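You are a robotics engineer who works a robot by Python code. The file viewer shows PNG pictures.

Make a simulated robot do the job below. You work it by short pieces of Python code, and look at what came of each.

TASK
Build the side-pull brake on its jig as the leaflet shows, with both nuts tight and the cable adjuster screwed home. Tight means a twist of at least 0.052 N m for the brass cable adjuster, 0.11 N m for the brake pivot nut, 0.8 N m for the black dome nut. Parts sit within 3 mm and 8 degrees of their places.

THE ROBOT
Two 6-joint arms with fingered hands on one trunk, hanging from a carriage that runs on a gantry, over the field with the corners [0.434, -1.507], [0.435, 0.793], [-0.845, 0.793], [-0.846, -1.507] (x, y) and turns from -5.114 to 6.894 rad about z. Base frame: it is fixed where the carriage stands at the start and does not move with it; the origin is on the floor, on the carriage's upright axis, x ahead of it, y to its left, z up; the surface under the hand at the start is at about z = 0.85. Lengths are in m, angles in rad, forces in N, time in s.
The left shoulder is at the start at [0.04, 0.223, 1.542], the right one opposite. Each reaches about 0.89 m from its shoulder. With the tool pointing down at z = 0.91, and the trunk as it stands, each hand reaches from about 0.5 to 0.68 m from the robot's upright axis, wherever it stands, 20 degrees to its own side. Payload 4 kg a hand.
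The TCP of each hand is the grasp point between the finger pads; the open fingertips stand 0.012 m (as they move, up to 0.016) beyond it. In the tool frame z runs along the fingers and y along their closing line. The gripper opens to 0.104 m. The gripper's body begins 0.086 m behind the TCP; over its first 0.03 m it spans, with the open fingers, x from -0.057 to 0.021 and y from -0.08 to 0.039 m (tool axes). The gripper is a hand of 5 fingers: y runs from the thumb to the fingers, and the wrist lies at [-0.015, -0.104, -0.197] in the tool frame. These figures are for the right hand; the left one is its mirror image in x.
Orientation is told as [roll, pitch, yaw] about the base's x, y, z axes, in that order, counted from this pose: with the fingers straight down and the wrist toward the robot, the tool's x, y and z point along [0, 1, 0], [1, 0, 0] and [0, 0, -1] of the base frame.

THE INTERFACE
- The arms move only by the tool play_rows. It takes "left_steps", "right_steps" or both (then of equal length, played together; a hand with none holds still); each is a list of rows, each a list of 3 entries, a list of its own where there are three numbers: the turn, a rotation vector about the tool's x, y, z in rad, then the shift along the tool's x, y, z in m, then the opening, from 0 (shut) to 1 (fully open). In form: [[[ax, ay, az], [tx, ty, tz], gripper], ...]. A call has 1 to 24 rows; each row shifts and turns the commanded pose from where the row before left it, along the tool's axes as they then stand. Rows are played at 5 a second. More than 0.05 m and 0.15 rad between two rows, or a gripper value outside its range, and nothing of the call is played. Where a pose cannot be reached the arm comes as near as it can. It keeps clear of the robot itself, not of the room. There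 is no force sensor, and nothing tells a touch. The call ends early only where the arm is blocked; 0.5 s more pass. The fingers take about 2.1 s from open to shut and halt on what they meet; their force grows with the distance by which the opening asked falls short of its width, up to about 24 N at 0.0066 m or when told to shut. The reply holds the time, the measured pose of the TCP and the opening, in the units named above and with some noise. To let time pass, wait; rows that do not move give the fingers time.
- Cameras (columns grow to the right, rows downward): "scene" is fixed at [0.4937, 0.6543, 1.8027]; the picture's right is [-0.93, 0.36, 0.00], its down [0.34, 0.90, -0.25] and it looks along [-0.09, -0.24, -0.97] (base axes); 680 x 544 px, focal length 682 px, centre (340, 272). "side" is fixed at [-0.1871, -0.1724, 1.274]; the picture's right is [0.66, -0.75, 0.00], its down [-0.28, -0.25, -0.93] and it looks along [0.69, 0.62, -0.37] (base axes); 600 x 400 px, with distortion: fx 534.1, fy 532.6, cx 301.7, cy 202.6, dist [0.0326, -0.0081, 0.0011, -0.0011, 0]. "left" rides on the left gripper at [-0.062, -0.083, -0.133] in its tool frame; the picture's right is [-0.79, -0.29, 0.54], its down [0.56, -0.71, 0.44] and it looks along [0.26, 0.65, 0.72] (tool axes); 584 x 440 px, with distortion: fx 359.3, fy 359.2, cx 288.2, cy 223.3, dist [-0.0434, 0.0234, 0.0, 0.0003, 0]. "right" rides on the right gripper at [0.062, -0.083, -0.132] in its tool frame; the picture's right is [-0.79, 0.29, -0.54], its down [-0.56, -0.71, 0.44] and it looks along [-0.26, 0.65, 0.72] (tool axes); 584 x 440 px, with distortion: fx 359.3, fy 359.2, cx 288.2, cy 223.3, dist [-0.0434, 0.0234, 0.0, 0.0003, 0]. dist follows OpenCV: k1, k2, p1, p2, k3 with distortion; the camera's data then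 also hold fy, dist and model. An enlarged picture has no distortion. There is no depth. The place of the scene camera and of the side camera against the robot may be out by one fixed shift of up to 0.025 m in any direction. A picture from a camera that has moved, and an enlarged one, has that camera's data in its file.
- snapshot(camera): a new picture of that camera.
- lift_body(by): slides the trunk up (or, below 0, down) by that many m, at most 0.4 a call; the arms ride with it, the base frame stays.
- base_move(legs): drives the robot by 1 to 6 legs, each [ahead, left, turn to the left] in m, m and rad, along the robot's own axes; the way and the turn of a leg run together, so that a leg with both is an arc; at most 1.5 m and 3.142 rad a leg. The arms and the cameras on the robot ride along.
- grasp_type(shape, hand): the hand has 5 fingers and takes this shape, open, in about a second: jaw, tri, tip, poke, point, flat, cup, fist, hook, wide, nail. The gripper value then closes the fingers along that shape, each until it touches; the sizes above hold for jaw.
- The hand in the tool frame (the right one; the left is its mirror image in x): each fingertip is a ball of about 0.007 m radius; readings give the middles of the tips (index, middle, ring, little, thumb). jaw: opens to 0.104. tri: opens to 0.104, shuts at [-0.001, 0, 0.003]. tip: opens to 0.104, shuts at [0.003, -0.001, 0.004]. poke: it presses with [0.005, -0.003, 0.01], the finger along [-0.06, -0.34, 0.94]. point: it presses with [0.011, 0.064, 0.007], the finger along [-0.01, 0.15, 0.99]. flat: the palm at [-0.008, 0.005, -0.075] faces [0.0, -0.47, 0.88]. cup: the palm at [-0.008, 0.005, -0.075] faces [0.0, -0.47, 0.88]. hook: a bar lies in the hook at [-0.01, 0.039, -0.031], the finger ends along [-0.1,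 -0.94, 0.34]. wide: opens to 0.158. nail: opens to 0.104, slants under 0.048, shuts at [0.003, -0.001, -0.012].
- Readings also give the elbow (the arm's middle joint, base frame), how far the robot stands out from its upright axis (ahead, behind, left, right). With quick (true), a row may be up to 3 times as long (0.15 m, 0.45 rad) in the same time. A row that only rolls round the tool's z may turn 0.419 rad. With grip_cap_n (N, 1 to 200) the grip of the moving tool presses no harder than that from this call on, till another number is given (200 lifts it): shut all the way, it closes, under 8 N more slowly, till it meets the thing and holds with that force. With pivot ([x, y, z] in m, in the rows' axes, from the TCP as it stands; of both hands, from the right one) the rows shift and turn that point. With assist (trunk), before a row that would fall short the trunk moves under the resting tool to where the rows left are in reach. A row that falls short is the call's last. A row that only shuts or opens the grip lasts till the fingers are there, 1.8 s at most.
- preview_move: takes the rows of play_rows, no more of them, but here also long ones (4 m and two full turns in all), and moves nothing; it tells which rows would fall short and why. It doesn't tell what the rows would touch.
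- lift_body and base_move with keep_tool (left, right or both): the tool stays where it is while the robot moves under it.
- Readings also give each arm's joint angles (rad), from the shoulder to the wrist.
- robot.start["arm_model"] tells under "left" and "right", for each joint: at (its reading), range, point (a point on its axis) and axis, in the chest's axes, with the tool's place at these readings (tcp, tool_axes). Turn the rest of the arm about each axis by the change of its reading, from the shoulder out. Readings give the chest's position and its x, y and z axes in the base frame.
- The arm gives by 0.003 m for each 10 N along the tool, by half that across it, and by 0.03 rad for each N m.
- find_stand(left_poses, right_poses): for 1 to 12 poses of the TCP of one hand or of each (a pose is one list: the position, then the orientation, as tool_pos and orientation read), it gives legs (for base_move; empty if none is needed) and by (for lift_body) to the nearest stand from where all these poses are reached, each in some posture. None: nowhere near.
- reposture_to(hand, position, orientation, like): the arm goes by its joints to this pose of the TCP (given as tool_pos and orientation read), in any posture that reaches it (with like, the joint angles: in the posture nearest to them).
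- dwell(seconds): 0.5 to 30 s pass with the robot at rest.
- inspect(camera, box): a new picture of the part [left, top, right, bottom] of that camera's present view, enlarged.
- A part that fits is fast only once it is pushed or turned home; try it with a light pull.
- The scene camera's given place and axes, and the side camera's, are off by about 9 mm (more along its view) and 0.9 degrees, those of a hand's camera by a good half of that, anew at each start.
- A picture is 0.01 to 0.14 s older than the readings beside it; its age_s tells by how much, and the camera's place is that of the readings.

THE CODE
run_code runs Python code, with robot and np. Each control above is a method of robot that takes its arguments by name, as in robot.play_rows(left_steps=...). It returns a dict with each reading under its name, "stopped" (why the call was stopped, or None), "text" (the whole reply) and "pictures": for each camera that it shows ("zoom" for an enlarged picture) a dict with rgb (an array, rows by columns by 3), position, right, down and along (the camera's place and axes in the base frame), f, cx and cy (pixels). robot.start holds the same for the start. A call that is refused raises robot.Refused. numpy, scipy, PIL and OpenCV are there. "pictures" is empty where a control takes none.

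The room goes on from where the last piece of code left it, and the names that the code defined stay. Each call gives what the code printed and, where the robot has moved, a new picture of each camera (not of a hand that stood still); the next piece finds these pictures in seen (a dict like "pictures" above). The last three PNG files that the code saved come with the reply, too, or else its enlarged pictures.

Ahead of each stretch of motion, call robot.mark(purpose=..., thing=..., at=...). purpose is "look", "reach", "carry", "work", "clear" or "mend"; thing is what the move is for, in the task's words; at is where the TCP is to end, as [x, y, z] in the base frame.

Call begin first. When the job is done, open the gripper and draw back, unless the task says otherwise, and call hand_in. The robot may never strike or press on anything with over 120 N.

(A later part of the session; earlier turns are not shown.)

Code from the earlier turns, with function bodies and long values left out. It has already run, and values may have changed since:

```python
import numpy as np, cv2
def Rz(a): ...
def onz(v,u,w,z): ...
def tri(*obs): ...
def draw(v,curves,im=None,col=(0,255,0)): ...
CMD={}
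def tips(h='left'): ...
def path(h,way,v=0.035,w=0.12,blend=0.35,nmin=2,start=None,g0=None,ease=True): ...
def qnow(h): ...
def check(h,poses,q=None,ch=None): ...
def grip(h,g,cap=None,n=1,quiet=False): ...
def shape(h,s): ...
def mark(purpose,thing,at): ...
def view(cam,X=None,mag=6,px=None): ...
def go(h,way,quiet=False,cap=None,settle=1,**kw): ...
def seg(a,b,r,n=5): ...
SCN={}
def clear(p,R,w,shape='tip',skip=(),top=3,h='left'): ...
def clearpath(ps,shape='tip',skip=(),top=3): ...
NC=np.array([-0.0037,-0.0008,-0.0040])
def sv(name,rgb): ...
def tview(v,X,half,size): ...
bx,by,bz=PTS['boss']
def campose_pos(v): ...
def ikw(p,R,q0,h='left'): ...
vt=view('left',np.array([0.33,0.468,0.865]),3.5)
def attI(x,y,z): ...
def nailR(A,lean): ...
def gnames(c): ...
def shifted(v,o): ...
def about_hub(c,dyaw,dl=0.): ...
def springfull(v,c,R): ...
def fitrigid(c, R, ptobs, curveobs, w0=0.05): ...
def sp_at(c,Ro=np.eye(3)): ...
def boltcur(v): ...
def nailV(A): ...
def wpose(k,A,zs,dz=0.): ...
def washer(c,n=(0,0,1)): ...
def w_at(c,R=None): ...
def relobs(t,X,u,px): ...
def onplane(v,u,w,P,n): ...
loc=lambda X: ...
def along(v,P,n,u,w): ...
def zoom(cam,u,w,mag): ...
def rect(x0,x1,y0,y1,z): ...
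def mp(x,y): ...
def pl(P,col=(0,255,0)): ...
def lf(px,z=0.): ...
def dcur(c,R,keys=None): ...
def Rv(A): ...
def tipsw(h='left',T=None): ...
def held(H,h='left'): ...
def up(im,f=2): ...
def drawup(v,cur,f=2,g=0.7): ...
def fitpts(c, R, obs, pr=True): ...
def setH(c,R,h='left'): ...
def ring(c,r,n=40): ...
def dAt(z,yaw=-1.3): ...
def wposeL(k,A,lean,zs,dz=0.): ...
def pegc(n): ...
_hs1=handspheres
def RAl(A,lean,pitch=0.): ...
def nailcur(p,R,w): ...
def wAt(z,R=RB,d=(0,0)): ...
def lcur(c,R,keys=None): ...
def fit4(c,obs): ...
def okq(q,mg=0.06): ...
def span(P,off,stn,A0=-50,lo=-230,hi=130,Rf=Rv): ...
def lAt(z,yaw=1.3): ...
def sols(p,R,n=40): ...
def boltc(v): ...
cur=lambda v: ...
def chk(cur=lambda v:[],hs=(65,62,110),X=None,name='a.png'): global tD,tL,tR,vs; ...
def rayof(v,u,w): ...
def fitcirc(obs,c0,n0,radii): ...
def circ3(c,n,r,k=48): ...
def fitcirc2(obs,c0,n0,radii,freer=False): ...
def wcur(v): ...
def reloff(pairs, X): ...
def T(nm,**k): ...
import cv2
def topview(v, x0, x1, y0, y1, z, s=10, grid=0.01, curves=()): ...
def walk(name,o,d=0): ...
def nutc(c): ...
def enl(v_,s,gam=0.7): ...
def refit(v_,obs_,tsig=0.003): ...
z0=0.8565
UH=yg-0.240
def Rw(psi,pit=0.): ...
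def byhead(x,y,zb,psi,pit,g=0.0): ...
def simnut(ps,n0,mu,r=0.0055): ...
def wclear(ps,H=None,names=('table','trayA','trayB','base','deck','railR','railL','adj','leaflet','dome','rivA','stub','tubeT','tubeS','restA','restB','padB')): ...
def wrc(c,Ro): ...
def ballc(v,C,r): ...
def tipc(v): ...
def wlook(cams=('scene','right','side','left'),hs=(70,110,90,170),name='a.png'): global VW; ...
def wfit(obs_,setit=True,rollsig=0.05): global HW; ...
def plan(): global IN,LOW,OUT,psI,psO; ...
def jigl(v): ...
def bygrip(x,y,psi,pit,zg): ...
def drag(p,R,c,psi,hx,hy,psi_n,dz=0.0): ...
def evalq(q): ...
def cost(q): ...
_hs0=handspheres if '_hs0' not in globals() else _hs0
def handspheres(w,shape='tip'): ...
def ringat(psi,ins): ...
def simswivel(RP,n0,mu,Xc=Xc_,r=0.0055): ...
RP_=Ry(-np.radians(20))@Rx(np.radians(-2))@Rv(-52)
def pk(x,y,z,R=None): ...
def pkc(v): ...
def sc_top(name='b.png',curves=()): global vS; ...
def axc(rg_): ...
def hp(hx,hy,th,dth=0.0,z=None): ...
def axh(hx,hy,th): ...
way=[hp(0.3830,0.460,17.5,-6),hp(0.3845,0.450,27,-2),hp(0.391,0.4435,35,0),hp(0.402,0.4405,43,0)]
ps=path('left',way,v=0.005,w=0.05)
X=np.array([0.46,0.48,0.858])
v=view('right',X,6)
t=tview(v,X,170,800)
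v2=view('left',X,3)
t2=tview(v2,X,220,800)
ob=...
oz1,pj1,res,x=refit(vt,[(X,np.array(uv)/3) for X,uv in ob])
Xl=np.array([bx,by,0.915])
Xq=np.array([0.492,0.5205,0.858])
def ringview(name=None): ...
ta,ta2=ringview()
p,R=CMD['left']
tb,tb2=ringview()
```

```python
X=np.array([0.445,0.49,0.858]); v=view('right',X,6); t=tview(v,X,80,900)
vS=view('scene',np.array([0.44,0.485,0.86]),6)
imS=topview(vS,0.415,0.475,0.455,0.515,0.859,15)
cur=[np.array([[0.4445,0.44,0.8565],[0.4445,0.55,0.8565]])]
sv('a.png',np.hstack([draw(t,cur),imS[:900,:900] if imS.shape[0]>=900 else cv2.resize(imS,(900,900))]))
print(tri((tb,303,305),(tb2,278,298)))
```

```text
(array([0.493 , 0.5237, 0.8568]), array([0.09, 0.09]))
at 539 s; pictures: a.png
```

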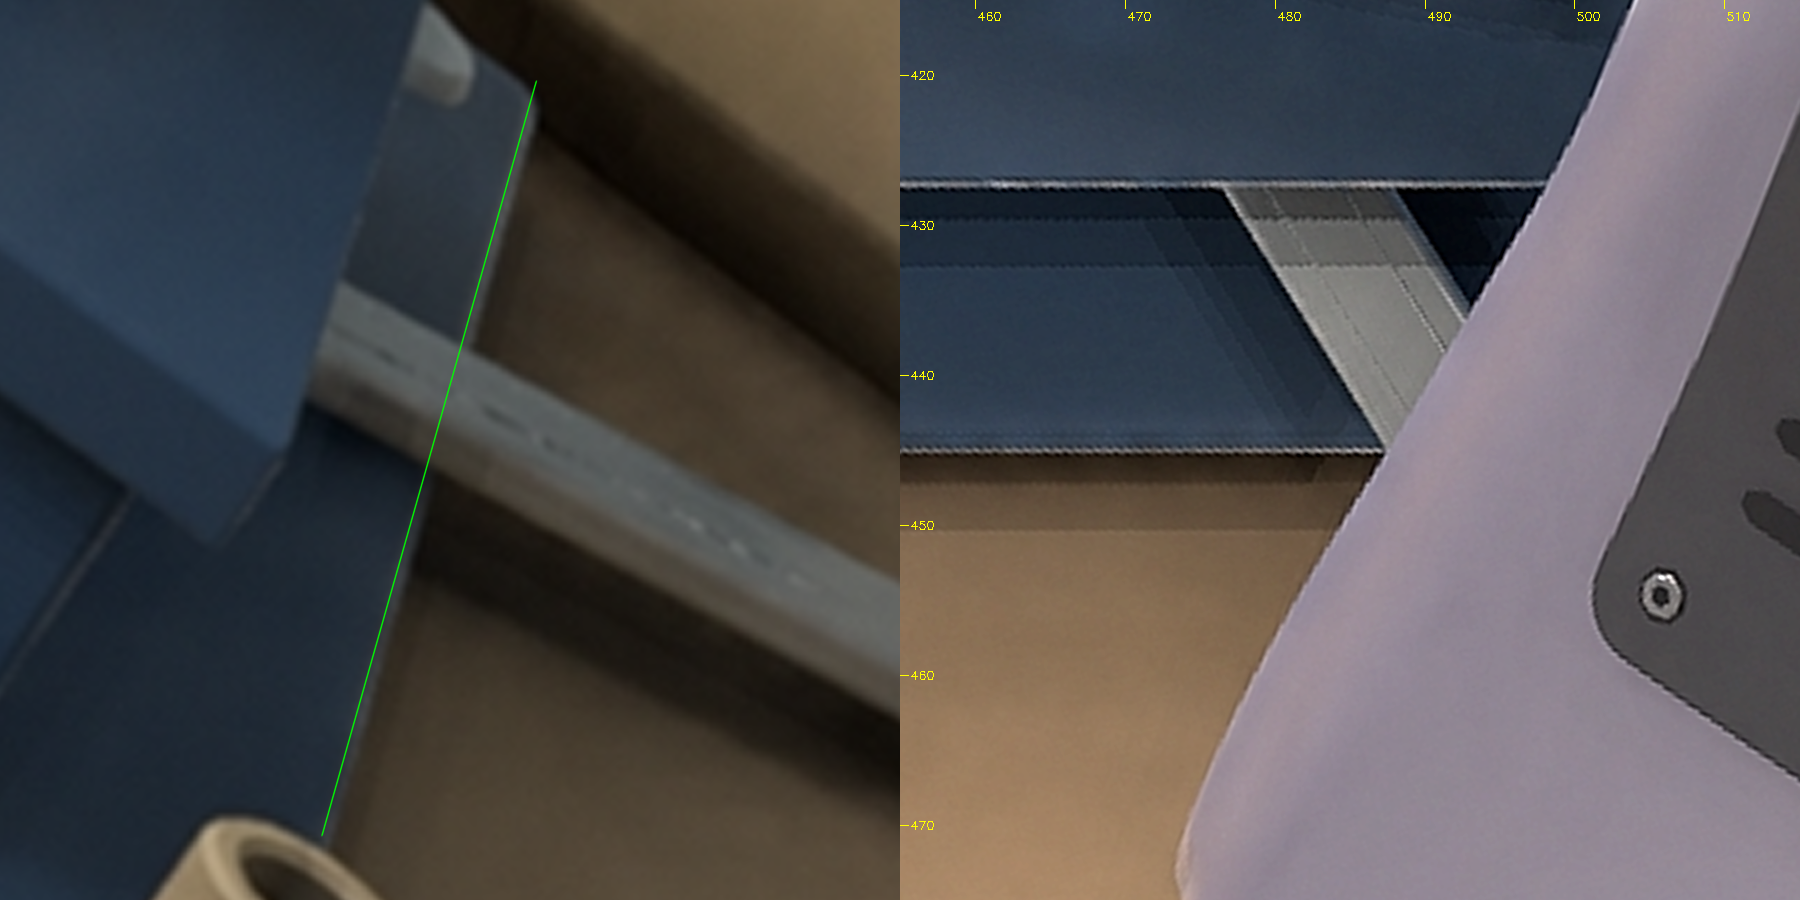

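```python
def onvert(v,u,w,P0,th):
    o=campose_pos(v) if False else None
    A_=onz(v,u,w,0.85); B_=onz(v,u,w,0.87); n=np.array([-np.sin(np.radians(th)),np.cos(np.radians(th)),0]); f=((P0-A_)@n)/((B_-A_)@n); return A_+f*(B_-A_)
Pn=np.array([0.4275,0.4767,0.858]); Pf=np.array([0.4275,0.4880,0.858])
for u,w in((308,403),(425,458),(700,612),(890,712)): print('near bottom',onvert(t,u,w,Pn,31.9))
for u,w in((343,283),(462,345),(700,477),(890,578)): print('far top',onvert(t,u,w,Pf,31.9))
```

```text
near bottom [0.437  0.4826 0.8582]
near bottom [0.4438 0.4869 0.858 ]
near bottom [0.4613 0.4977 0.8562]
near bottom [0.4736 0.5054 0.8552]
far top [0.4362 0.4934 0.8606]
far top [0.4434 0.4979 0.8601]
far top [0.4585 0.5073 0.8588]
far top [0.4709 0.515  0.8579]
at 539 s; pictures: none, as the robot has not moved
```

```python
p,R=CMD['left']
mark('mend','pivot nut',p+[0,0,0.003])
r=go('left',[(p+[0.001,-0.0005,0.003],R,1.0)],v=0.003,settle=2)
tc,tc2=ringview()
sv('a.png',np.vstack([np.hstack([draw(t_,[ring(Xq,0.0085)]) for t_ in pair]) for pair in((tb,tb2),(tc,tc2))]))
```

```text
left243 t 540.6 cmd [0.4956 0.5266 0.8711] rpy [ 15.  -13.6 -37.6] w 0.0 | read-cmd [-0.6  2.1 -1.3] fk-cmd [-1.8 -0.2 -1.8] rot [ 2. -1.  1.]
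at 541 s; pictures: scene, side, a.png
```

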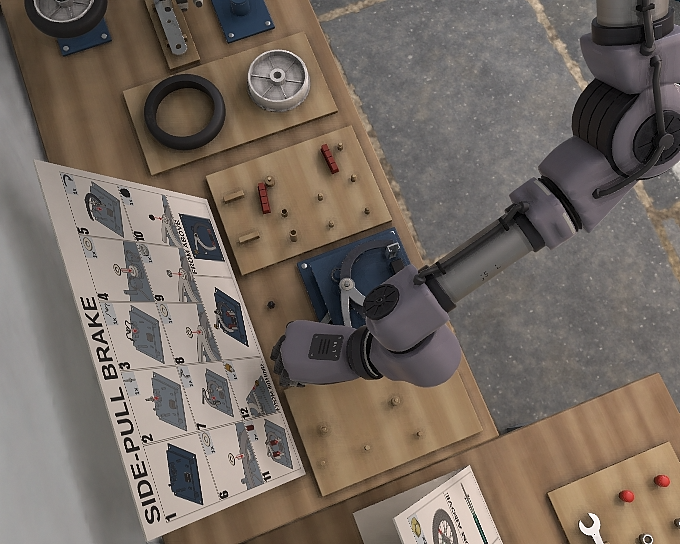

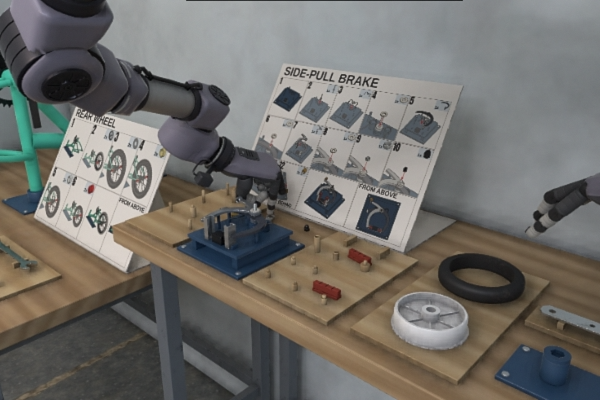

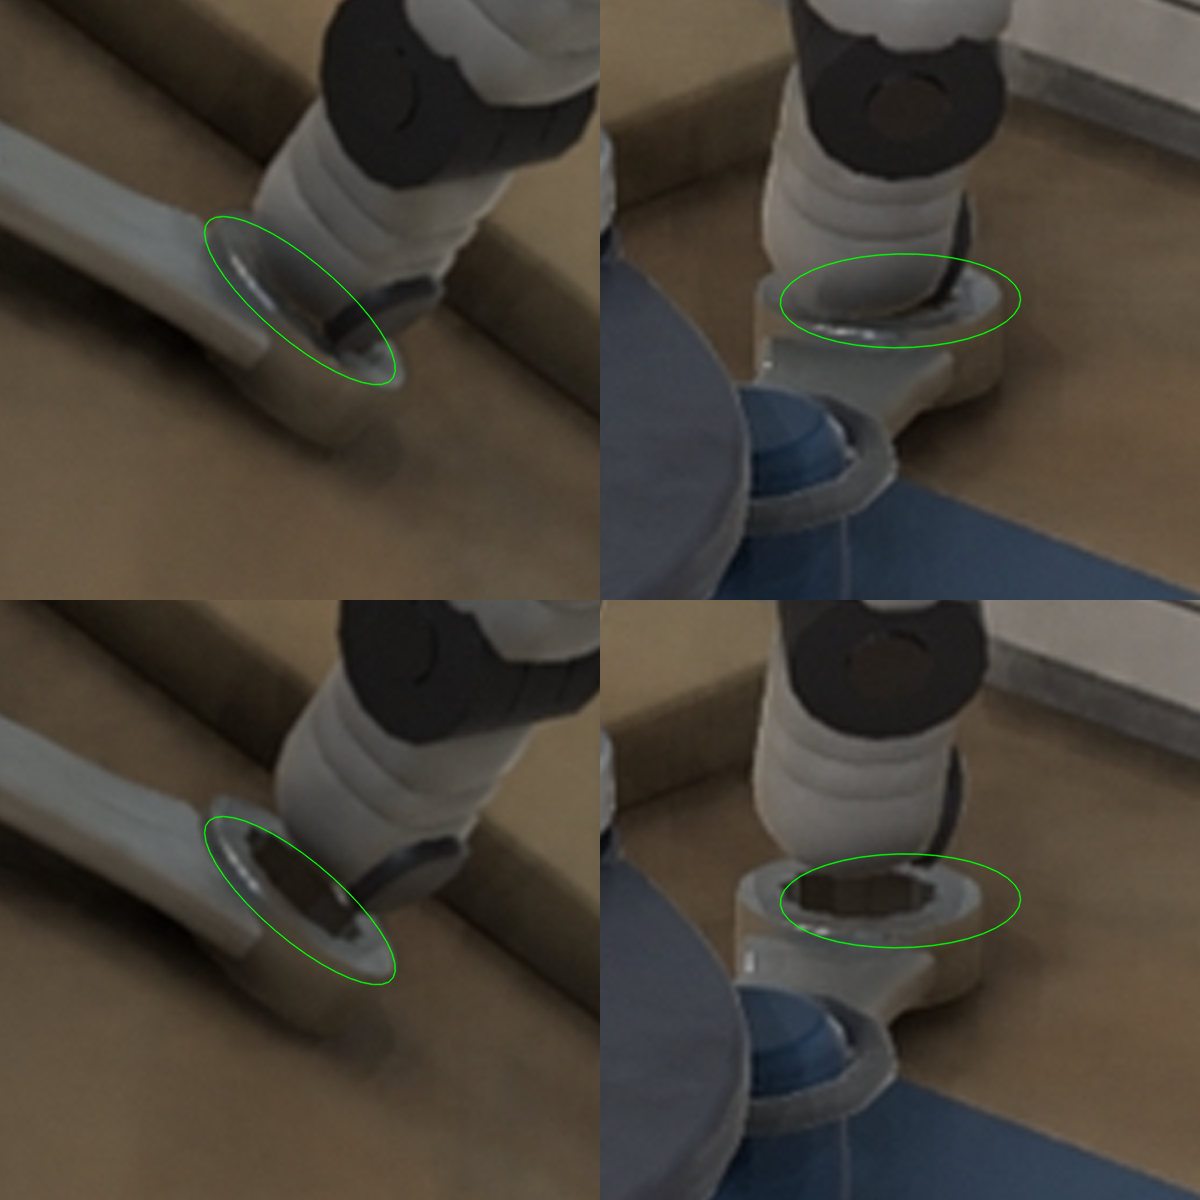

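```python
Xq,res=tri((tc,300,293),(tc2,258,294)); print(Xq,res)
Rk_=Rz(np.radians(7.0))@RP_; zk=0.8630
th=33.0; e_=np.array([np.cos(np.radians(th)),np.sin(np.radians(th))])
x0_,y0_=Xq[0],Xq[1]
way=[pk(x0_,y0_,0.8665,Rk_),pk(x0_,y0_,zk,Rk_)]
mark('work','pivot nut',pk(x0_+0.0305,y0_+0.0195,zk,Rk_)[0])
r=go('left',way,v=0.003,w=0.06,settle=0)
way=[pk(x0_+0.0305,y0_+0.0190,zk,Rk_)]
ps=path('left',way,v=0.004); print(clearpath([(p,R,0) for p,R,g in ps],'poke',skip=('wrench','ring',('index','table')),top=5))
r=go('left',way,v=0.004,settle=1)
sc_top()
X=np.array([0.45,0.49,0.858]); v=view('right',X,6); t=tview(v,X,110,800); v2=view('left',X,3); t2=tview(v2,X,220,800)
sv('a.png',np.hstack([draw(t,[]),draw(t2,[])]))
```

```text
[0.4926 0.5253 0.8568] [0.07 0.07]
left244 t 542.0 cmd [0.4967 0.5282 0.8668] rpy [ 15.  -13.7 -47.1] w 0.0 | read-cmd [-1.   2.7 -0.3] fk-cmd [-0.6 -0.3  0.8] rot [ 1. -2.  1.] 
[(3.9, 'index', 'trayB', 10), (8.4, 'index', 'leaflet', 10), (10.7, 'thumb', 'trayB', 10), (12.6, 'ring', 'leaflet', 10), (14.0, 'middle', 'leaflet', 10)]
left245 t 544.4 cmd [0.5272 0.5472 0.8668] rpy [ 15.  -13.8 -47. ] w 0.0 | read-cmd [-1.2  1.1 -0.7] fk-cmd [-0.6 -0.1  0.5] rot [ 0. -2.  3.]
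at 545 s; pictures: scene, left, side, b.png, a.png
```

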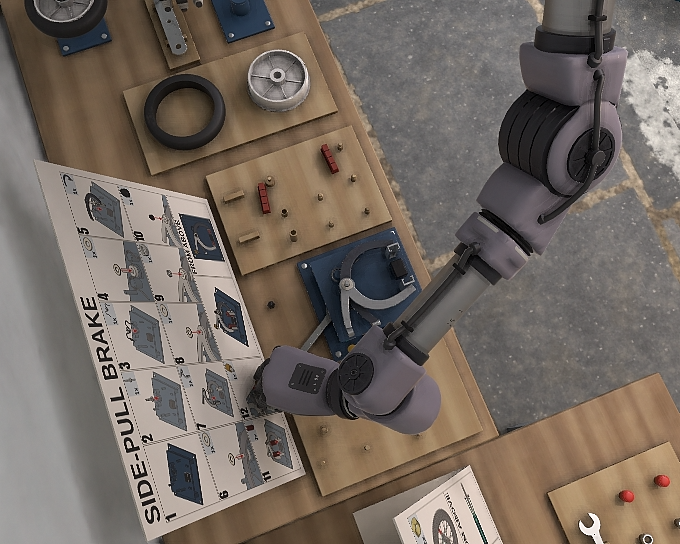

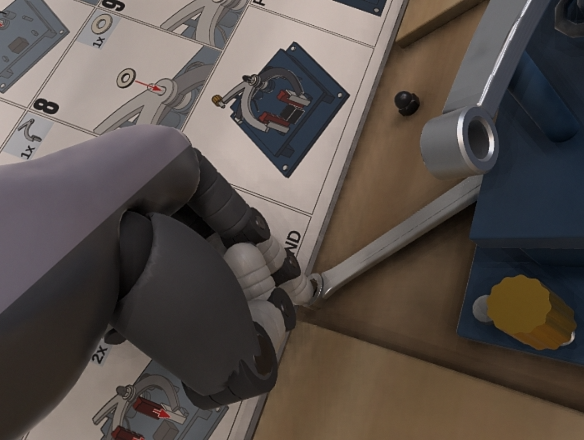

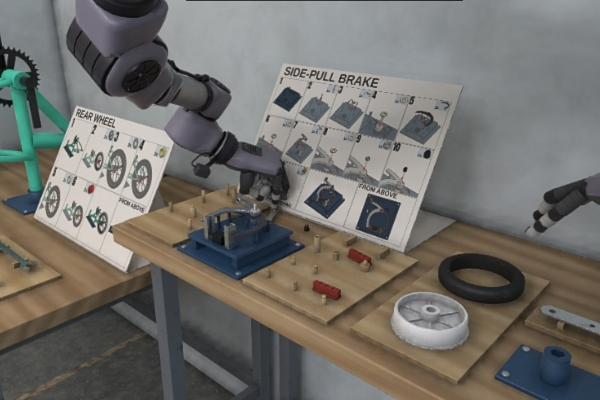

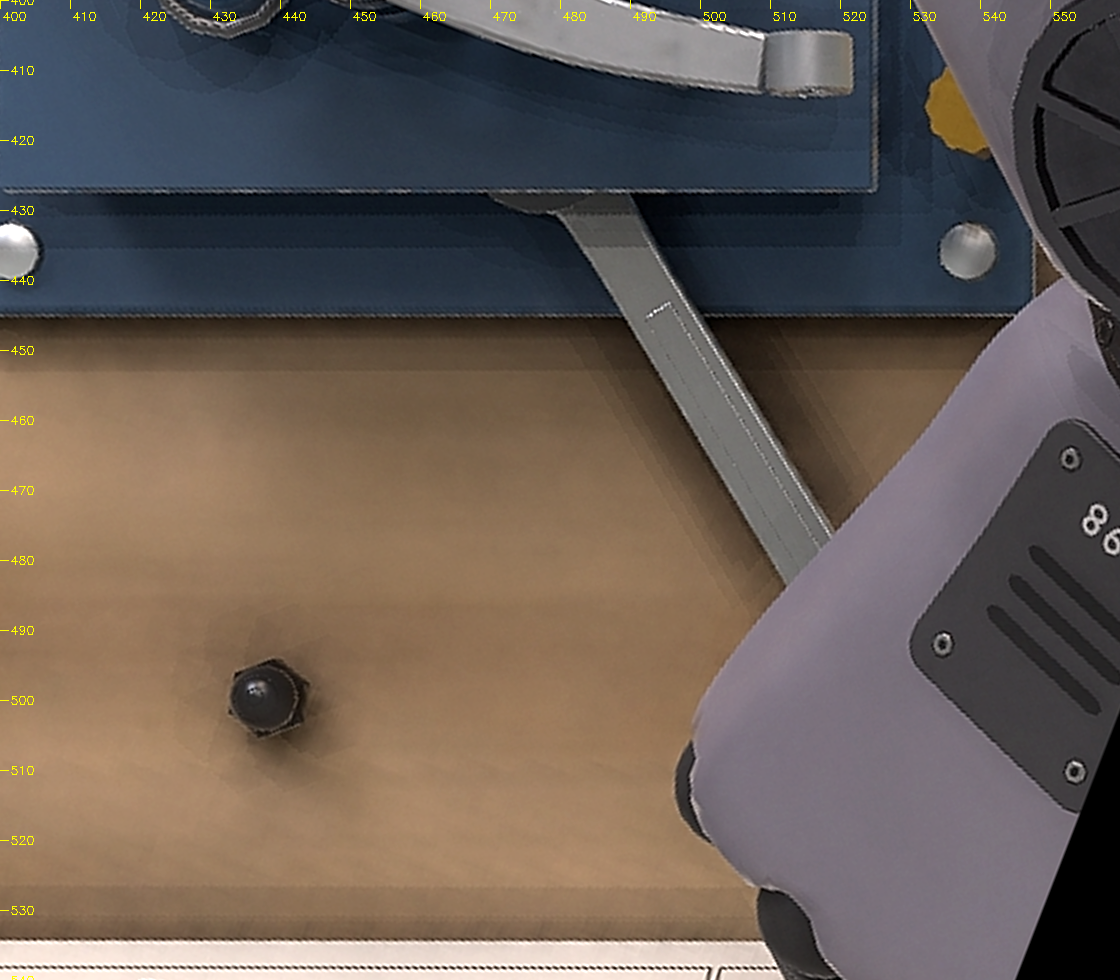

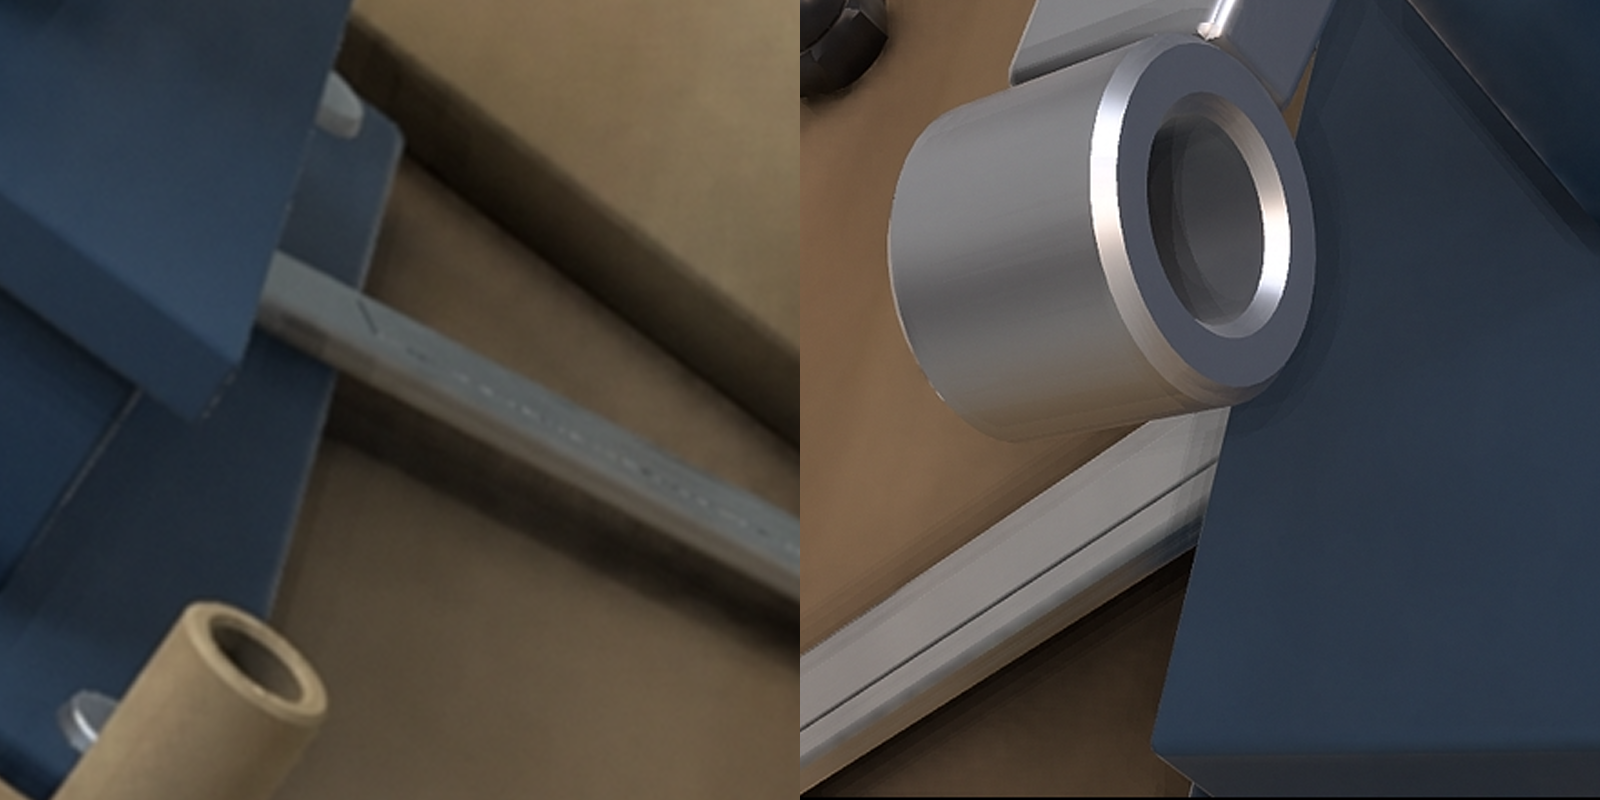

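```python
Pn=np.array([0.445,0.4906,0.858]); Pf=np.array([0.445,0.5017,0.858])
for u,w in((256,325),(333,372),(550,505),(790,650)): print('near bottom',onvert(t,u,w,Pn,31.6))
for u,w in((275,251),(360,293),(560,395),(790,518)): print('far top',onvert(t,u,w,Pf,31.6))
X=np.array([0.43,0.47,0.858]); vS=view('scene',X,6); im=topview(vS,0.415,0.455,0.42,0.52,0.858,16).astype(float)/255
sv('a.png',(np.clip(im*1.6,0,1)**0.6*255).astype(np.uint8))
```

```text
near bottom [0.4371 0.4857 0.8575]
near bottom [0.4445 0.4903 0.8564]
near bottom [0.4665 0.5038 0.8534]
near bottom [0.4923 0.5197 0.8499]
far top [0.4362 0.4963 0.8595]
far top [0.444  0.5011 0.8592]
far top [0.4632 0.5129 0.8582]
far top [0.487  0.5275 0.8566]
at 545 s; pictures: a.png
```

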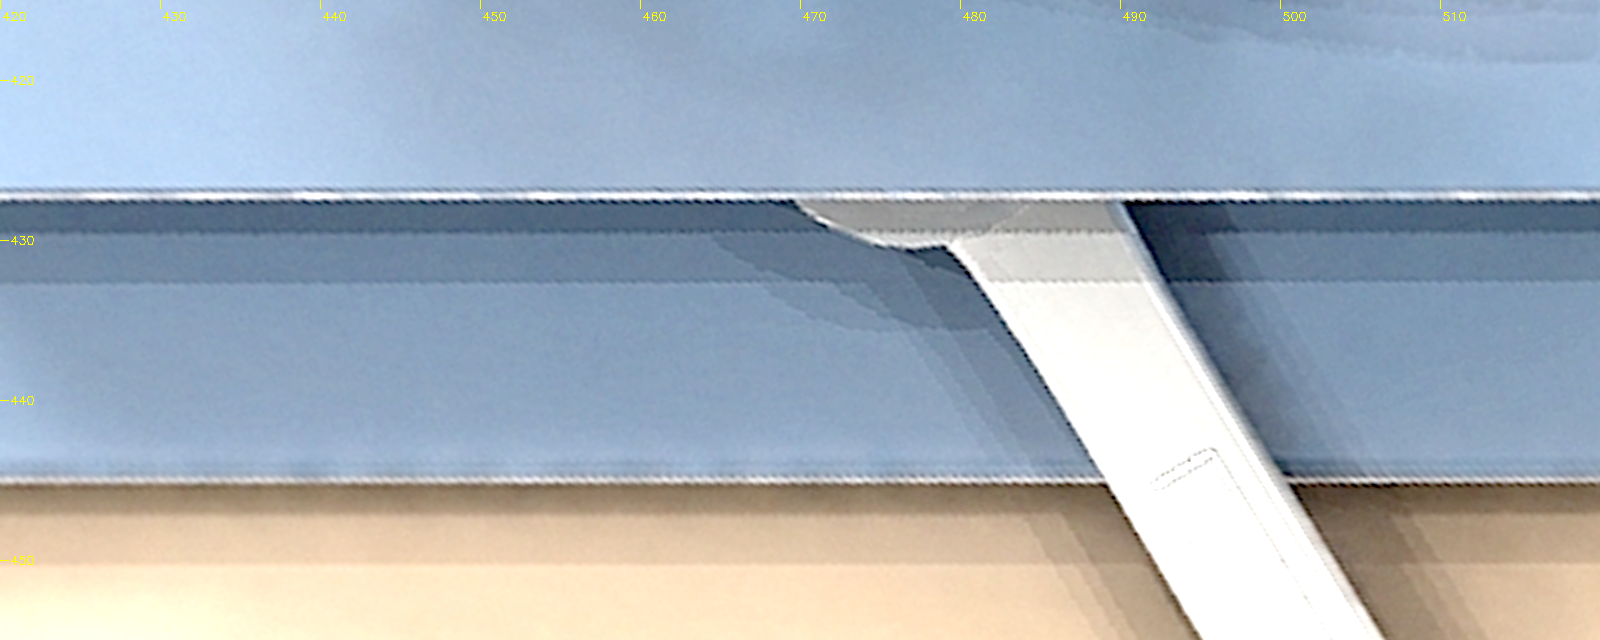

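```python
thw=31.9; eW=np.array([np.cos(np.radians(thw)),np.sin(np.radians(thw)),0]); hW=np.array([0.4195,0.4790,0.0])
LG=0.086
gN=hW+eW*LG; gN[2]=0.8555; print(gN)
RNg=nailV(thw-90); pNg=np.array([gN[0],gN[1],0.8525])-RNg@NC
print(clear(pNg,RNg,0.02,'nail',skip=('wrench','ring','table'),top=5))
def np_(hx,hy,th,zn=0.8590,dth=0.):
    R=nailV(th-90+dth); g_=np.array([hx+LG*np.cos(np.radians(th)),hy+LG*np.sin(np.radians(th)),zn]); return (g_-R@NC,R,0.0)
IN2=[(0.415,0.490,27),(0.404,0.498,17.5),(0.386,0.4995,8),(0.369,0.498,5)]
OUT2=[(0.368,0.478,10),(0.369,0.457,21),(0.378,0.442,35),(0.396,0.438,46),(0.410,0.439,50),(0.421,0.440,52)]
ps=path('left',[np_(*a) for a in IN2+OUT2],start=np_(0.4195,0.479,thw)[:2],g0=0.0,v=0.008,w=0.06)
print(len(ps),clearpath(ps,'nail',skip=('wrench','ring','table'),top=6))
for a in IN2+OUT2: print(a,(np.array(a[:2])+0.1218*np.array([np.cos(np.radians(a[2])),np.sin(np.radians(a[2]))])).round(4))
q=ikw(pNg,RNg,qnow('left')); print(q.round(2),check('left',ps,q=q)[0][::3,4].round(2))
pS_=np.array([0.465,0.505,0.955]); print(clear(pS_,RNg,0.104,'nail',top=3))
```

```text
[0.4925 0.5244 0.8555]
[(-3.4, 'thumb', 'trayB'), (6.3, 'little', 'leaflet'), (8.0, 'ring', 'leaflet'), (14.3, 'middle', 'leaflet'), (15.6, 'index', 'leaflet')]
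26 [(-15.3, 'thumb', 'eye', 19), (-10.8, 'thumb', 'deck', 19), (-10.8, 'thumb', 'lev', 19), (-6.5, 'thumb', 'railL', 19), (2.7, 'thumb', 'base', 17), (3.3, 'thumb', 'trayB', 2)]
(0.415, 0.49, 27) [0.5235 0.5453]
(0.404, 0.498, 17.5) [0.5202 0.5346]
(0.386, 0.4995, 8) [0.5066 0.5165]
(0.369, 0.498, 5) [0.4903 0.5086]
(0.368, 0.478, 10) [0.4879 0.4992]
(0.369, 0.457, 21) [0.4827 0.5006]
(0.378, 0.442, 35) [0.4778 0.5119]
(0.396, 0.438, 46) [0.4806 0.5256]
(0.41, 0.439, 50) [0.4883 0.5323]
(0.421, 0.44, 52) [0.496 0.536]
[ 0.24  0.65  0.96  1.32 -1.16 -1.44] [-1.18 -1.29 -1.4  -1.44 -1.31 -1.17 -1.03 -0.91 -0.86]
[(45.8, 'thumb', 'eye'), (51.1, 'thumb', 'lev'), (64.5, 'thumb', 'post4')]
at 545 s; pictures: none, as the robot has not moved
```

```python
IN2=[(0.4265,0.462,38),(0.419,0.484,31),(0.405,0.497,18.5),(0.388,0.4995,9),(0.372,0.498,5)]
OUT2=[(0.371,0.475,10),(0.372,0.456,14),(0.380,0.449,16),(0.392,0.443,22),(0.404,0.439,32),(0.414,0.4375,39),(0.422,0.437,43)]
for LG in (0.096,0.100,0.104):
    ps=path('left',[np_(*a) for a in IN2+OUT2],start=np_(0.4265,0.443,43)[:2],g0=0.0,v=0.008,w=0.06)
    print(LG,len(ps),clearpath(ps,'nail',skip=('wrench','ring','table'),top=5))
    for a in ((0.4265,0.443,43),(0.4265,0.45,42),(0.426,0.44,46)):
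        p_,R_,_=np_(*a,zn=0.8525); print('   ',a,clear(p_,R_,0.018,'nail',skip=('wrench','ring','table'),top=2))
for a in IN2+OUT2: print(a,(np.array(a[:2])+0.1218*np.array([np.cos(np.radians(a[2])),np.sin(np.radians(a[2]))])).round(4))
```

```text
0.096 27 [(1.9, 'little', 'leaflet', 4), (3.1, 'thumb', 'trayB', 4), (3.2, 'ring', 'leaflet', 2), (8.3, 'middle', 'leaflet', 2), (8.7, 'index', 'dome', 19)]
    (0.4265, 0.443, 43) [(5.0, 'ring', 'leaflet'), (6.2, 'little', 'leaflet')]
    (0.4265, 0.45, 42) [(3.9, 'ring', 'leaflet'), (4.8, 'little', 'leaflet')]
    (0.426, 0.44, 46) [(8.9, 'ring', 'leaflet'), (9.4, 'thumb', 'base')]
0.1 27 [(-1.1, 'little', 'leaflet', 4), (0.4, 'ring', 'leaflet', 2), (3.1, 'thumb', 'trayB', 4), (5.6, 'middle', 'leaflet', 2), (8.2, 'index', 'dome', 18)]
    (0.4265, 0.443, 43) [(2.5, 'ring', 'leaflet'), (3.6, 'little', 'leaflet')]
    (0.4265, 0.45, 42) [(1.3, 'ring', 'leaflet'), (2.2, 'little', 'leaflet')]
    (0.426, 0.44, 46) [(6.5, 'ring', 'leaflet'), (7.7, 'index', 'leaflet')]
0.104 27 [(-4.1, 'little', 'leaflet', 4), (-2.4, 'ring', 'leaflet', 3), (2.8, 'middle', 'leaflet', 2), (3.1, 'thumb', 'trayB', 3), (7.9, 'index', 'dome', 18)]
    (0.4265, 0.443, 43) [(-0.0, 'ring', 'leaflet'), (1.1, 'little', 'leaflet')]
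    (0.4265, 0.45, 42) [(-1.2, 'ring', 'leaflet'), (-0.3, 'little', 'leaflet')]
    (0.426, 0.44, 46) [(4.1, 'ring', 'leaflet'), (5.3, 'index', 'leaflet')]
(0.4265, 0.462, 38) [0.5225 0.537 ]
(0.419, 0.484, 31) [0.5234 0.5467]
(0.405, 0.497, 18.5) [0.5205 0.5356]
(0.388, 0.4995, 9) [0.5083 0.5186]
(0.372, 0.498, 5) [0.4933 0.5086]
(0.371, 0.475, 10) [0.4909 0.4962]
(0.372, 0.456, 14) [0.4902 0.4855]
(0.38, 0.449, 16) [0.4971 0.4826]
(0.392, 0.443, 22) [0.5049 0.4886]
(0.404, 0.439, 32) [0.5073 0.5035]
(0.414, 0.4375, 39) [0.5087 0.5142]
(0.422, 0.437, 43) [0.5111 0.5201]
at 545 s; pictures: none, as the robot has not moved
```

```python
IN2=[(0.415,0.490,27),(0.404,0.498,17.5),(0.388,0.4995,8),(0.373,0.498,3)]
OUT2=[(0.372,0.475,6),(0.373,0.456,9),(0.381,0.449,14),(0.392,0.443,21),(0.404,0.439,31),(0.414,0.4375,39),(0.422,0.437,43)]
for LG in (0.080,0.083,0.086,0.089):
    ps=path('left',[np_(*a) for a in IN2+OUT2],start=np_(0.4195,0.479,thw)[:2],g0=0.0,v=0.008,w=0.06)
    print(LG,len(ps),clearpath(ps,'nail',skip=('wrench','ring','table'),top=5))
    p_,R_,_=np_(0.4195,0.479,thw,zn=0.8533); print('   ',clear(p_,R_,0.012,'nail',skip=('wrench','ring','table'),top=2))
```

```text
0.08 26 [(4.0, 'thumb', 'trayB', 2), (4.4, 'thumb', 'eye', 12), (4.6, 'index', 'base', 12), (4.8, 'thumb', 'base', 12), (5.8, 'thumb', 'deck', 13)]
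    [(-0.2, 'thumb', 'trayB'), (11.1, 'little', 'leaflet')]
0.083 26 [(3.6, 'thumb', 'trayB', 2), (6.1, 'thumb', 'base', 13), (6.4, 'index', 'base', 12), (7.3, 'thumb', 'eye', 12), (8.7, 'thumb', 'deck', 13)]
    [(-1.1, 'thumb', 'trayB'), (8.9, 'little', 'leaflet')]
0.086 26 [(3.3, 'thumb', 'trayB', 2), (7.1, 'thumb', 'base', 13), (8.5, 'index', 'base', 12), (9.3, 'little', 'leaflet', 1), (9.8, 'index', 'dome', 18)]
    [(-1.9, 'thumb', 'trayB'), (6.7, 'little', 'leaflet')]
0.089 26 [(3.1, 'thumb', 'trayB', 2), (7.0, 'little', 'leaflet', 1), (8.5, 'thumb', 'base', 13), (8.9, 'index', 'dome', 18), (9.2, 'ring', 'leaflet', 0)]
    [(-2.4, 'thumb', 'trayB'), (4.5, 'little', 'leaflet')]
at 545 s; pictures: none, as the robot has not moved
```

```python
LG=0.085
p,R=CMD['left']; pS_=np.array([0.478,0.515,0.935]); print(clear(pS_,RNg,0.104,'tip',top=3))
mark('mend','wrench',pS_)
r=go('left',[(p+[-0.003,-0.001,0.012],R,1.0),(pS_,RNg,1.0)],v=0.022,w=0.1,settle=0)
r=shape('left','nail')
pN_,RN_,_=np_(0.4195,0.479,thw,zn=0.8533)
way=[(pS_+[0.003,0.002,-0.012],RN_,0.55),(pN_+[-0.002,-0.001,0.035],RN_,0.2),(pN_+[0,0,0.013],RN_,0.14)]
mark('reach','wrench',pN_+[0,0,0.013])
r=go('left',way,v=0.02,cap=200,settle=2)
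print(np.round(tips()*1000,1))
X=pN_+[0,0,0.03]
v=view('right',X,4); t=tview(v,X,170,900); v2=view('side',X,5); t2=tview(v2,X,170,900)
sv('a.png',np.hstack([draw(t,nailcur(*CMD['left'],0.014)),draw(t2,nailcur(*CMD['left'],0.014))]))
```

```text
[(29.8, 'thumb', 'eye'), (37.4, 'thumb', 'lev'), (47.2, 'thumb', 'adj')]
left246 t 546.4 cmd [0.478 0.515 0.935] rpy [  0.    0.1 -47.4] w 0.0 | read-cmd [-1.4  3.2 -2.4] fk-cmd [-1.   0.8 -1. ] rot [ 1.  1. -2.] 
left248 t 550.8 cmd [0.4949 0.5258 0.8623] rpy [  0.    0.  -47.4] w 0.0154 | read-cmd [-0.5  1.  -0.9] fk-cmd [-0.8 -0.4 -0.3] rot [-0. -0. -2.] 
[[ -7.4   9.8 -13.4]
 [ 10.3  -4.  -47.4]
 [ 26.3  -6.2 -56.2]
 [ 42.4  -9.6 -62. ]
 [ -1.4 -15.5 -14.3]]
at 551 s; pictures: scene, left, side, a.png
```

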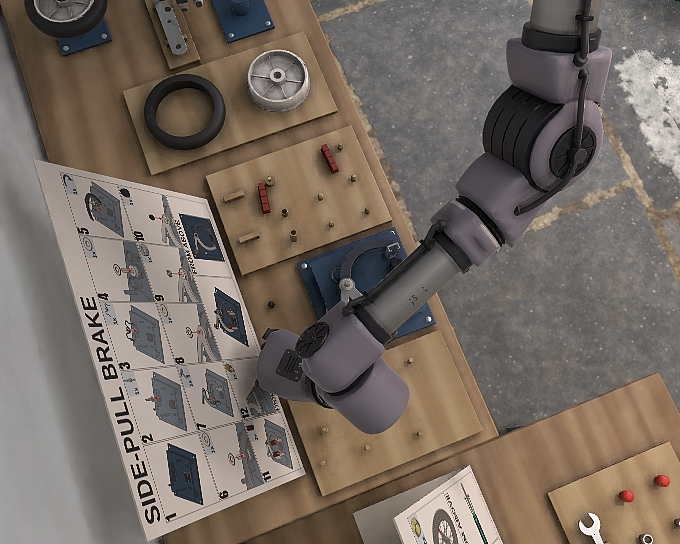

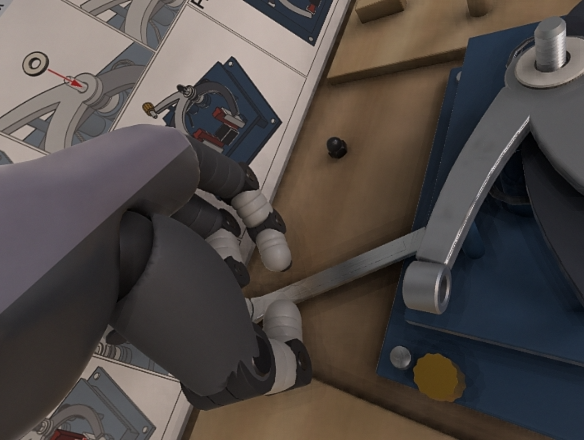

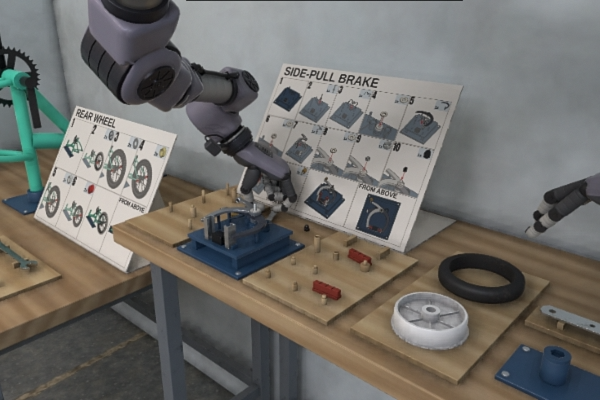

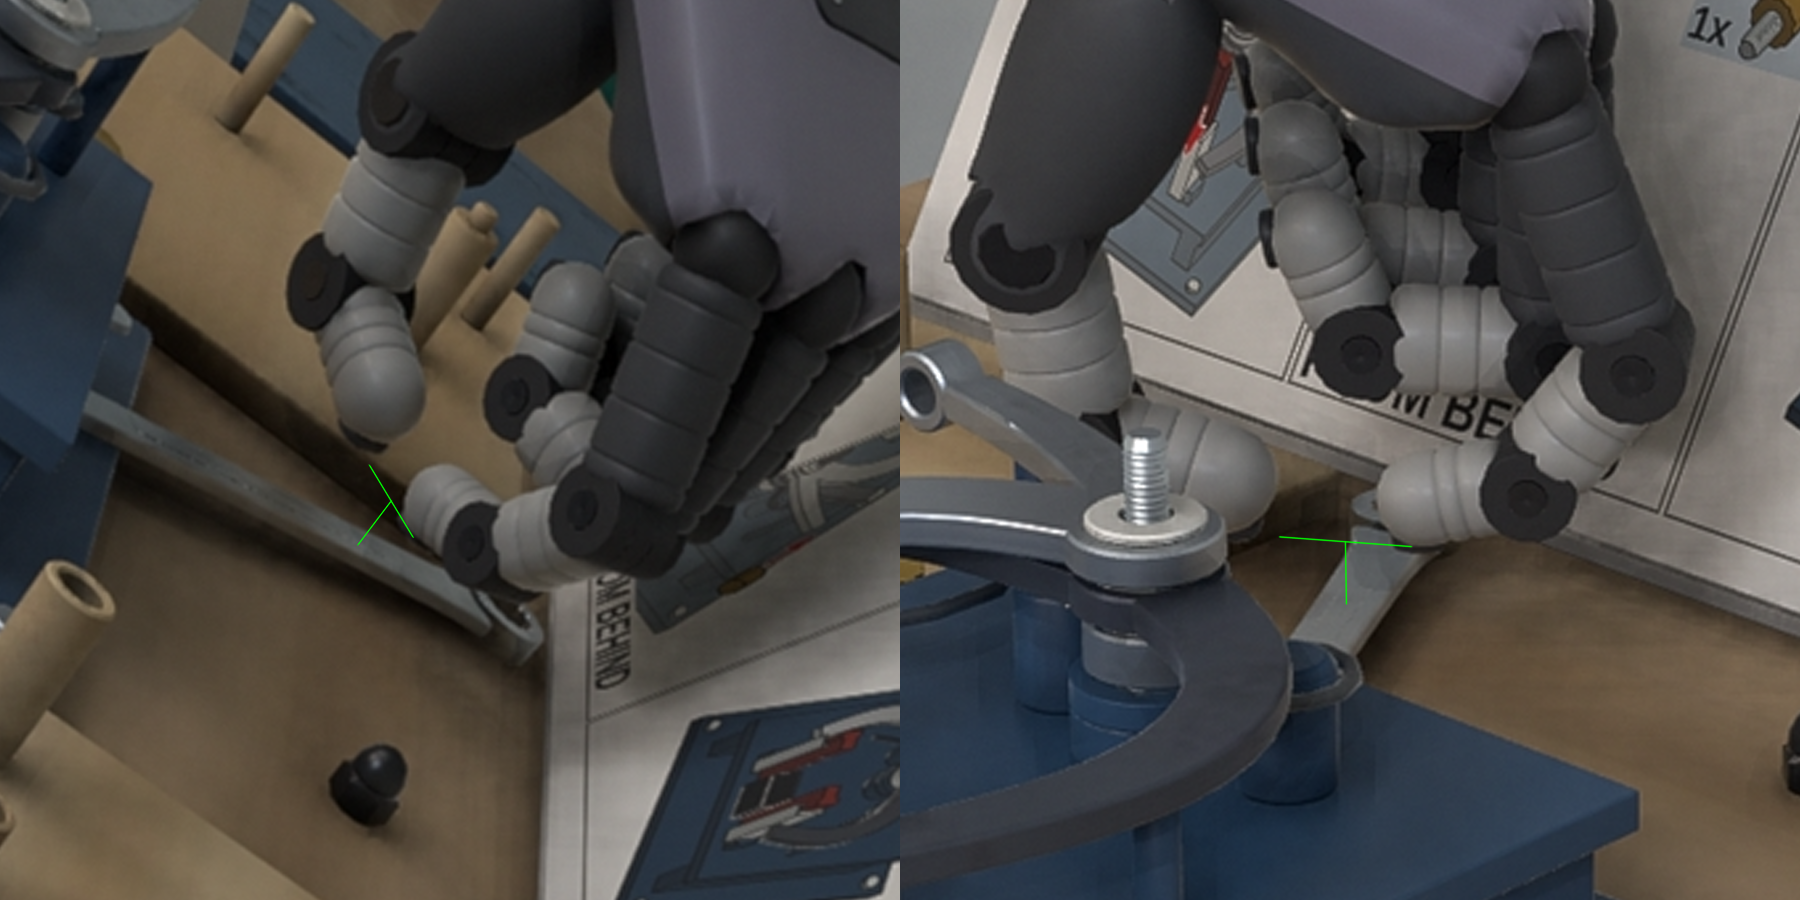

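```python
p,R=CMD['left']
for nm,a_,b_ in (('iDIP',(470,543),(627,497)),('iPIP',(577,508),(732,375)),('tMCP',(385,100),(112,255)),('mDIP',(512,397),(460,352)),('tball',(380,395),(325,480)),('iball',(445,505),(525,495)),('tIP',(313,283),(195,455))):
    X_,res=tri((t,*a_),(t2,*b_)); print(nm,np.round(R.T@(X_-p)*1000,1),res.round(1))
cW2=np.array([0.4195,0.479,0.8596])-Rw(thw-180,-2.6)@[UH,0,0]; Ro2=Rw(thw-180,-2.6)
gN=p+R@NC
chk(lambda v:nailcur(p,R,0.014)+wrc(cW2,Ro2),X=gN-[0,0,0.005],hs=(100,90,170))
```

```text
iDIP [-15.3  26.3 -15.7] [0.1 0.1]
iPIP [-19.1  41.5 -36. ] [0.2 0.2]
tMCP [ -9.6 -47.8 -50.3] [0.7 0.7]
mDIP [  2.9   1.6 -31.1] [0.3 0.3]
tball [ -1.  -18.4 -12.9] [0.2 0.2]
iball [ -6.8  11.2 -12.7] [0.1 0.1]
tIP [-10.7 -36.6 -20. ] [0.4 0.4]
at 551 s; pictures: a.png
```

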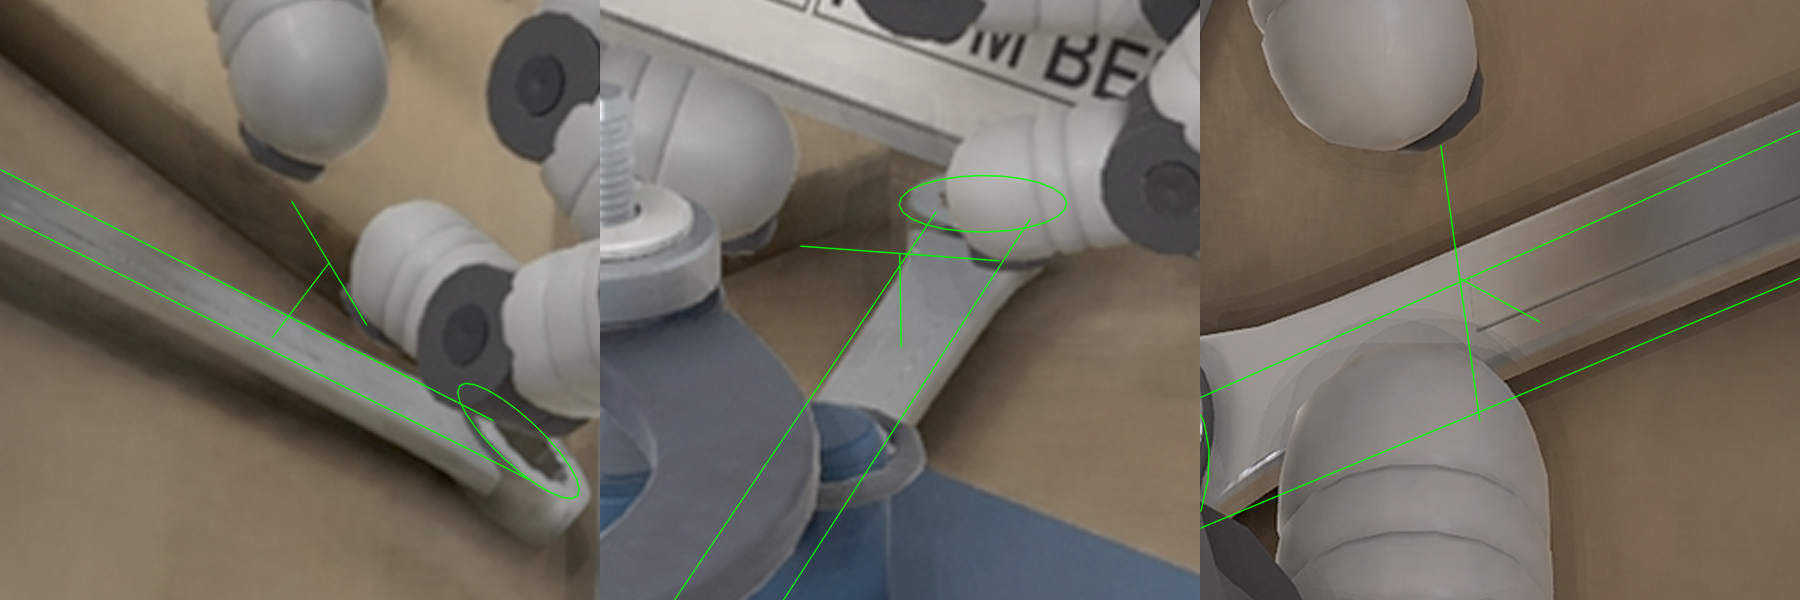

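```python
_hs1=handspheres if '_hs1' not in globals() else _hs1
def handspheres(w,shape='tip'):
    if shape!='nail' or w>0.045: return _hs1(w,shape)
    S=_hs0(w,'tip'); h=max(w,0.003)/2+0.007
    S['index']=seg([-0.0068,h-0.0035,-0.0127],[-0.008,h+0.0115,-0.0157],0.0075,4)+seg([-0.008,h+0.0115,-0.0157],[-0.010,0.034+h*0.5,-0.036],0.009,4)+seg([-0.010,0.034+h*0.5,-0.036],[-0.011,0.028,-0.083],0.0105)
    S['thumb']=seg([-0.001,-h-0.0035,-0.013],[-0.001,-h-0.022,-0.020],0.009,4)+seg([-0.001,-h-0.022,-0.020],[0,-0.040-h*0.5,-0.050],0.011,4)+seg([0,-0.040-h*0.5,-0.050],[-0.003,-0.042,-0.09],0.014)
    S['middle']=seg([0.011,0.028,-0.083],[0.011,0.031,-0.041],0.0105)+seg([0.011,0.031,-0.041],[0.010,0.0016,-0.031],0.0085)+seg([0.010,0.0016,-0.031],[0.010,-0.004,-0.047],0.008,3)
    return {k:np.array(v) for k,v in S.items()}
NC2=np.array([-0.0035,-0.0036,-0.004])
def np_(hx,hy,th,zn=0.8590,dth=0.):
    R=nailV(th-90+dth); g_=np.array([hx+LG*np.cos(np.radians(th)),hy+LG*np.sin(np.radians(th)),zn]); return (g_-R@NC2,R,0.0)
for LG in (0.085,0.089,0.092):
    ps=path('left',[np_(*a) for a in IN2+OUT2],start=np_(0.4195,0.479,thw)[:2],g0=0.0,v=0.008,w=0.06)
    print(LG,len(ps),clearpath(ps,'nail',skip=('wrench','ring','table'),top=5))
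    p_,R_,_=np_(0.420,0.478,thw,zn=0.8533); print('   ',clear(p_,R_,0.012,'nail',skip=('wrench','ring','table'),top=2))
```

```text
0.085 26 [(6.1, 'thumb', 'trayB', 2), (7.6, 'thumb', 'base', 13), (8.6, 'index', 'base', 12), (8.7, 'little', 'leaflet', 0), (9.4, 'index', 'dome', 19)]
    [(2.9, 'thumb', 'trayB'), (5.4, 'little', 'leaflet')]
0.089 26 [(5.6, 'little', 'leaflet', 1), (5.6, 'thumb', 'trayB', 2), (7.7, 'ring', 'leaflet', 0), (8.3, 'index', 'dome', 18), (10.1, 'thumb', 'base', 13)]
    [(1.6, 'thumb', 'trayB'), (2.5, 'little', 'leaflet')]
0.092 26 [(3.3, 'little', 'leaflet', 1), (5.3, 'thumb', 'trayB', 2), (5.5, 'ring', 'leaflet', 0), (7.4, 'index', 'dome', 17), (11.6, 'thumb', 'base', 13)]
    [(0.3, 'little', 'leaflet'), (0.7, 'thumb', 'trayB')]
at 551 s; pictures: none, as the robot has not moved
```

```python
LG=0.085
pN_,RN_,_=np_(0.4200,0.4780,thw,zn=0.8528)
mark('reach','wrench',pN_)
r=go('left',[(pN_+[0,0,0.007],RN_,0.13),(pN_,RN_,0.12)],v=0.004,settle=1)
r=grip('left',0.0,cap=6,n=2)
print(np.round(tips()*1000,1)[[0,4]])
mark('carry','wrench',pN_+[0,0,0.006])
r=go('left',[(pN_+[0,0,0.0062],RN_,0.0)],v=0.003,cap=6,settle=2)
print(np.round(tips()*1000,1)[[0,4]])
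p,R=CMD['left']; gN=p+R@NC2
chk(lambda v:wrc(cW2,Ro2),X=gN,hs=(130,90,170))
```

```text
left249 t 552.3 cmd [0.4972 0.5226 0.8488] rpy [  0.    0.  -47.4] w 0.0123 | read-cmd [-1.1  1.9 -1.1] fk-cmd [-1.   0.6 -0.1] rot [-0. -0. -2.] 
left250 t 553.6 cmd [0.4972 0.5226 0.8488] rpy [  0.    0.  -47.4] w 0.0057 | read-cmd [-1.3  1.7 -1.3] fk-cmd [-1.6  0.4 -0.4] rot [-0. -0. -2.] 
[[ -6.8   8.  -12.1]
 [ -1.1 -11.3 -13.2]]
left251 t 555.2 cmd [0.4972 0.5226 0.855 ] rpy [  0.    0.  -47.4] w 0.0053 | read-cmd [-3.6  1.1 -0.7] fk-cmd [-1.9  0.7 -0.3] rot [-0. -0. -2.] 
[[ -7.3   7.6 -12.3]
 [  0.2 -11.1 -13. ]]
at 555 s; pictures: scene, left, side, a.png
```

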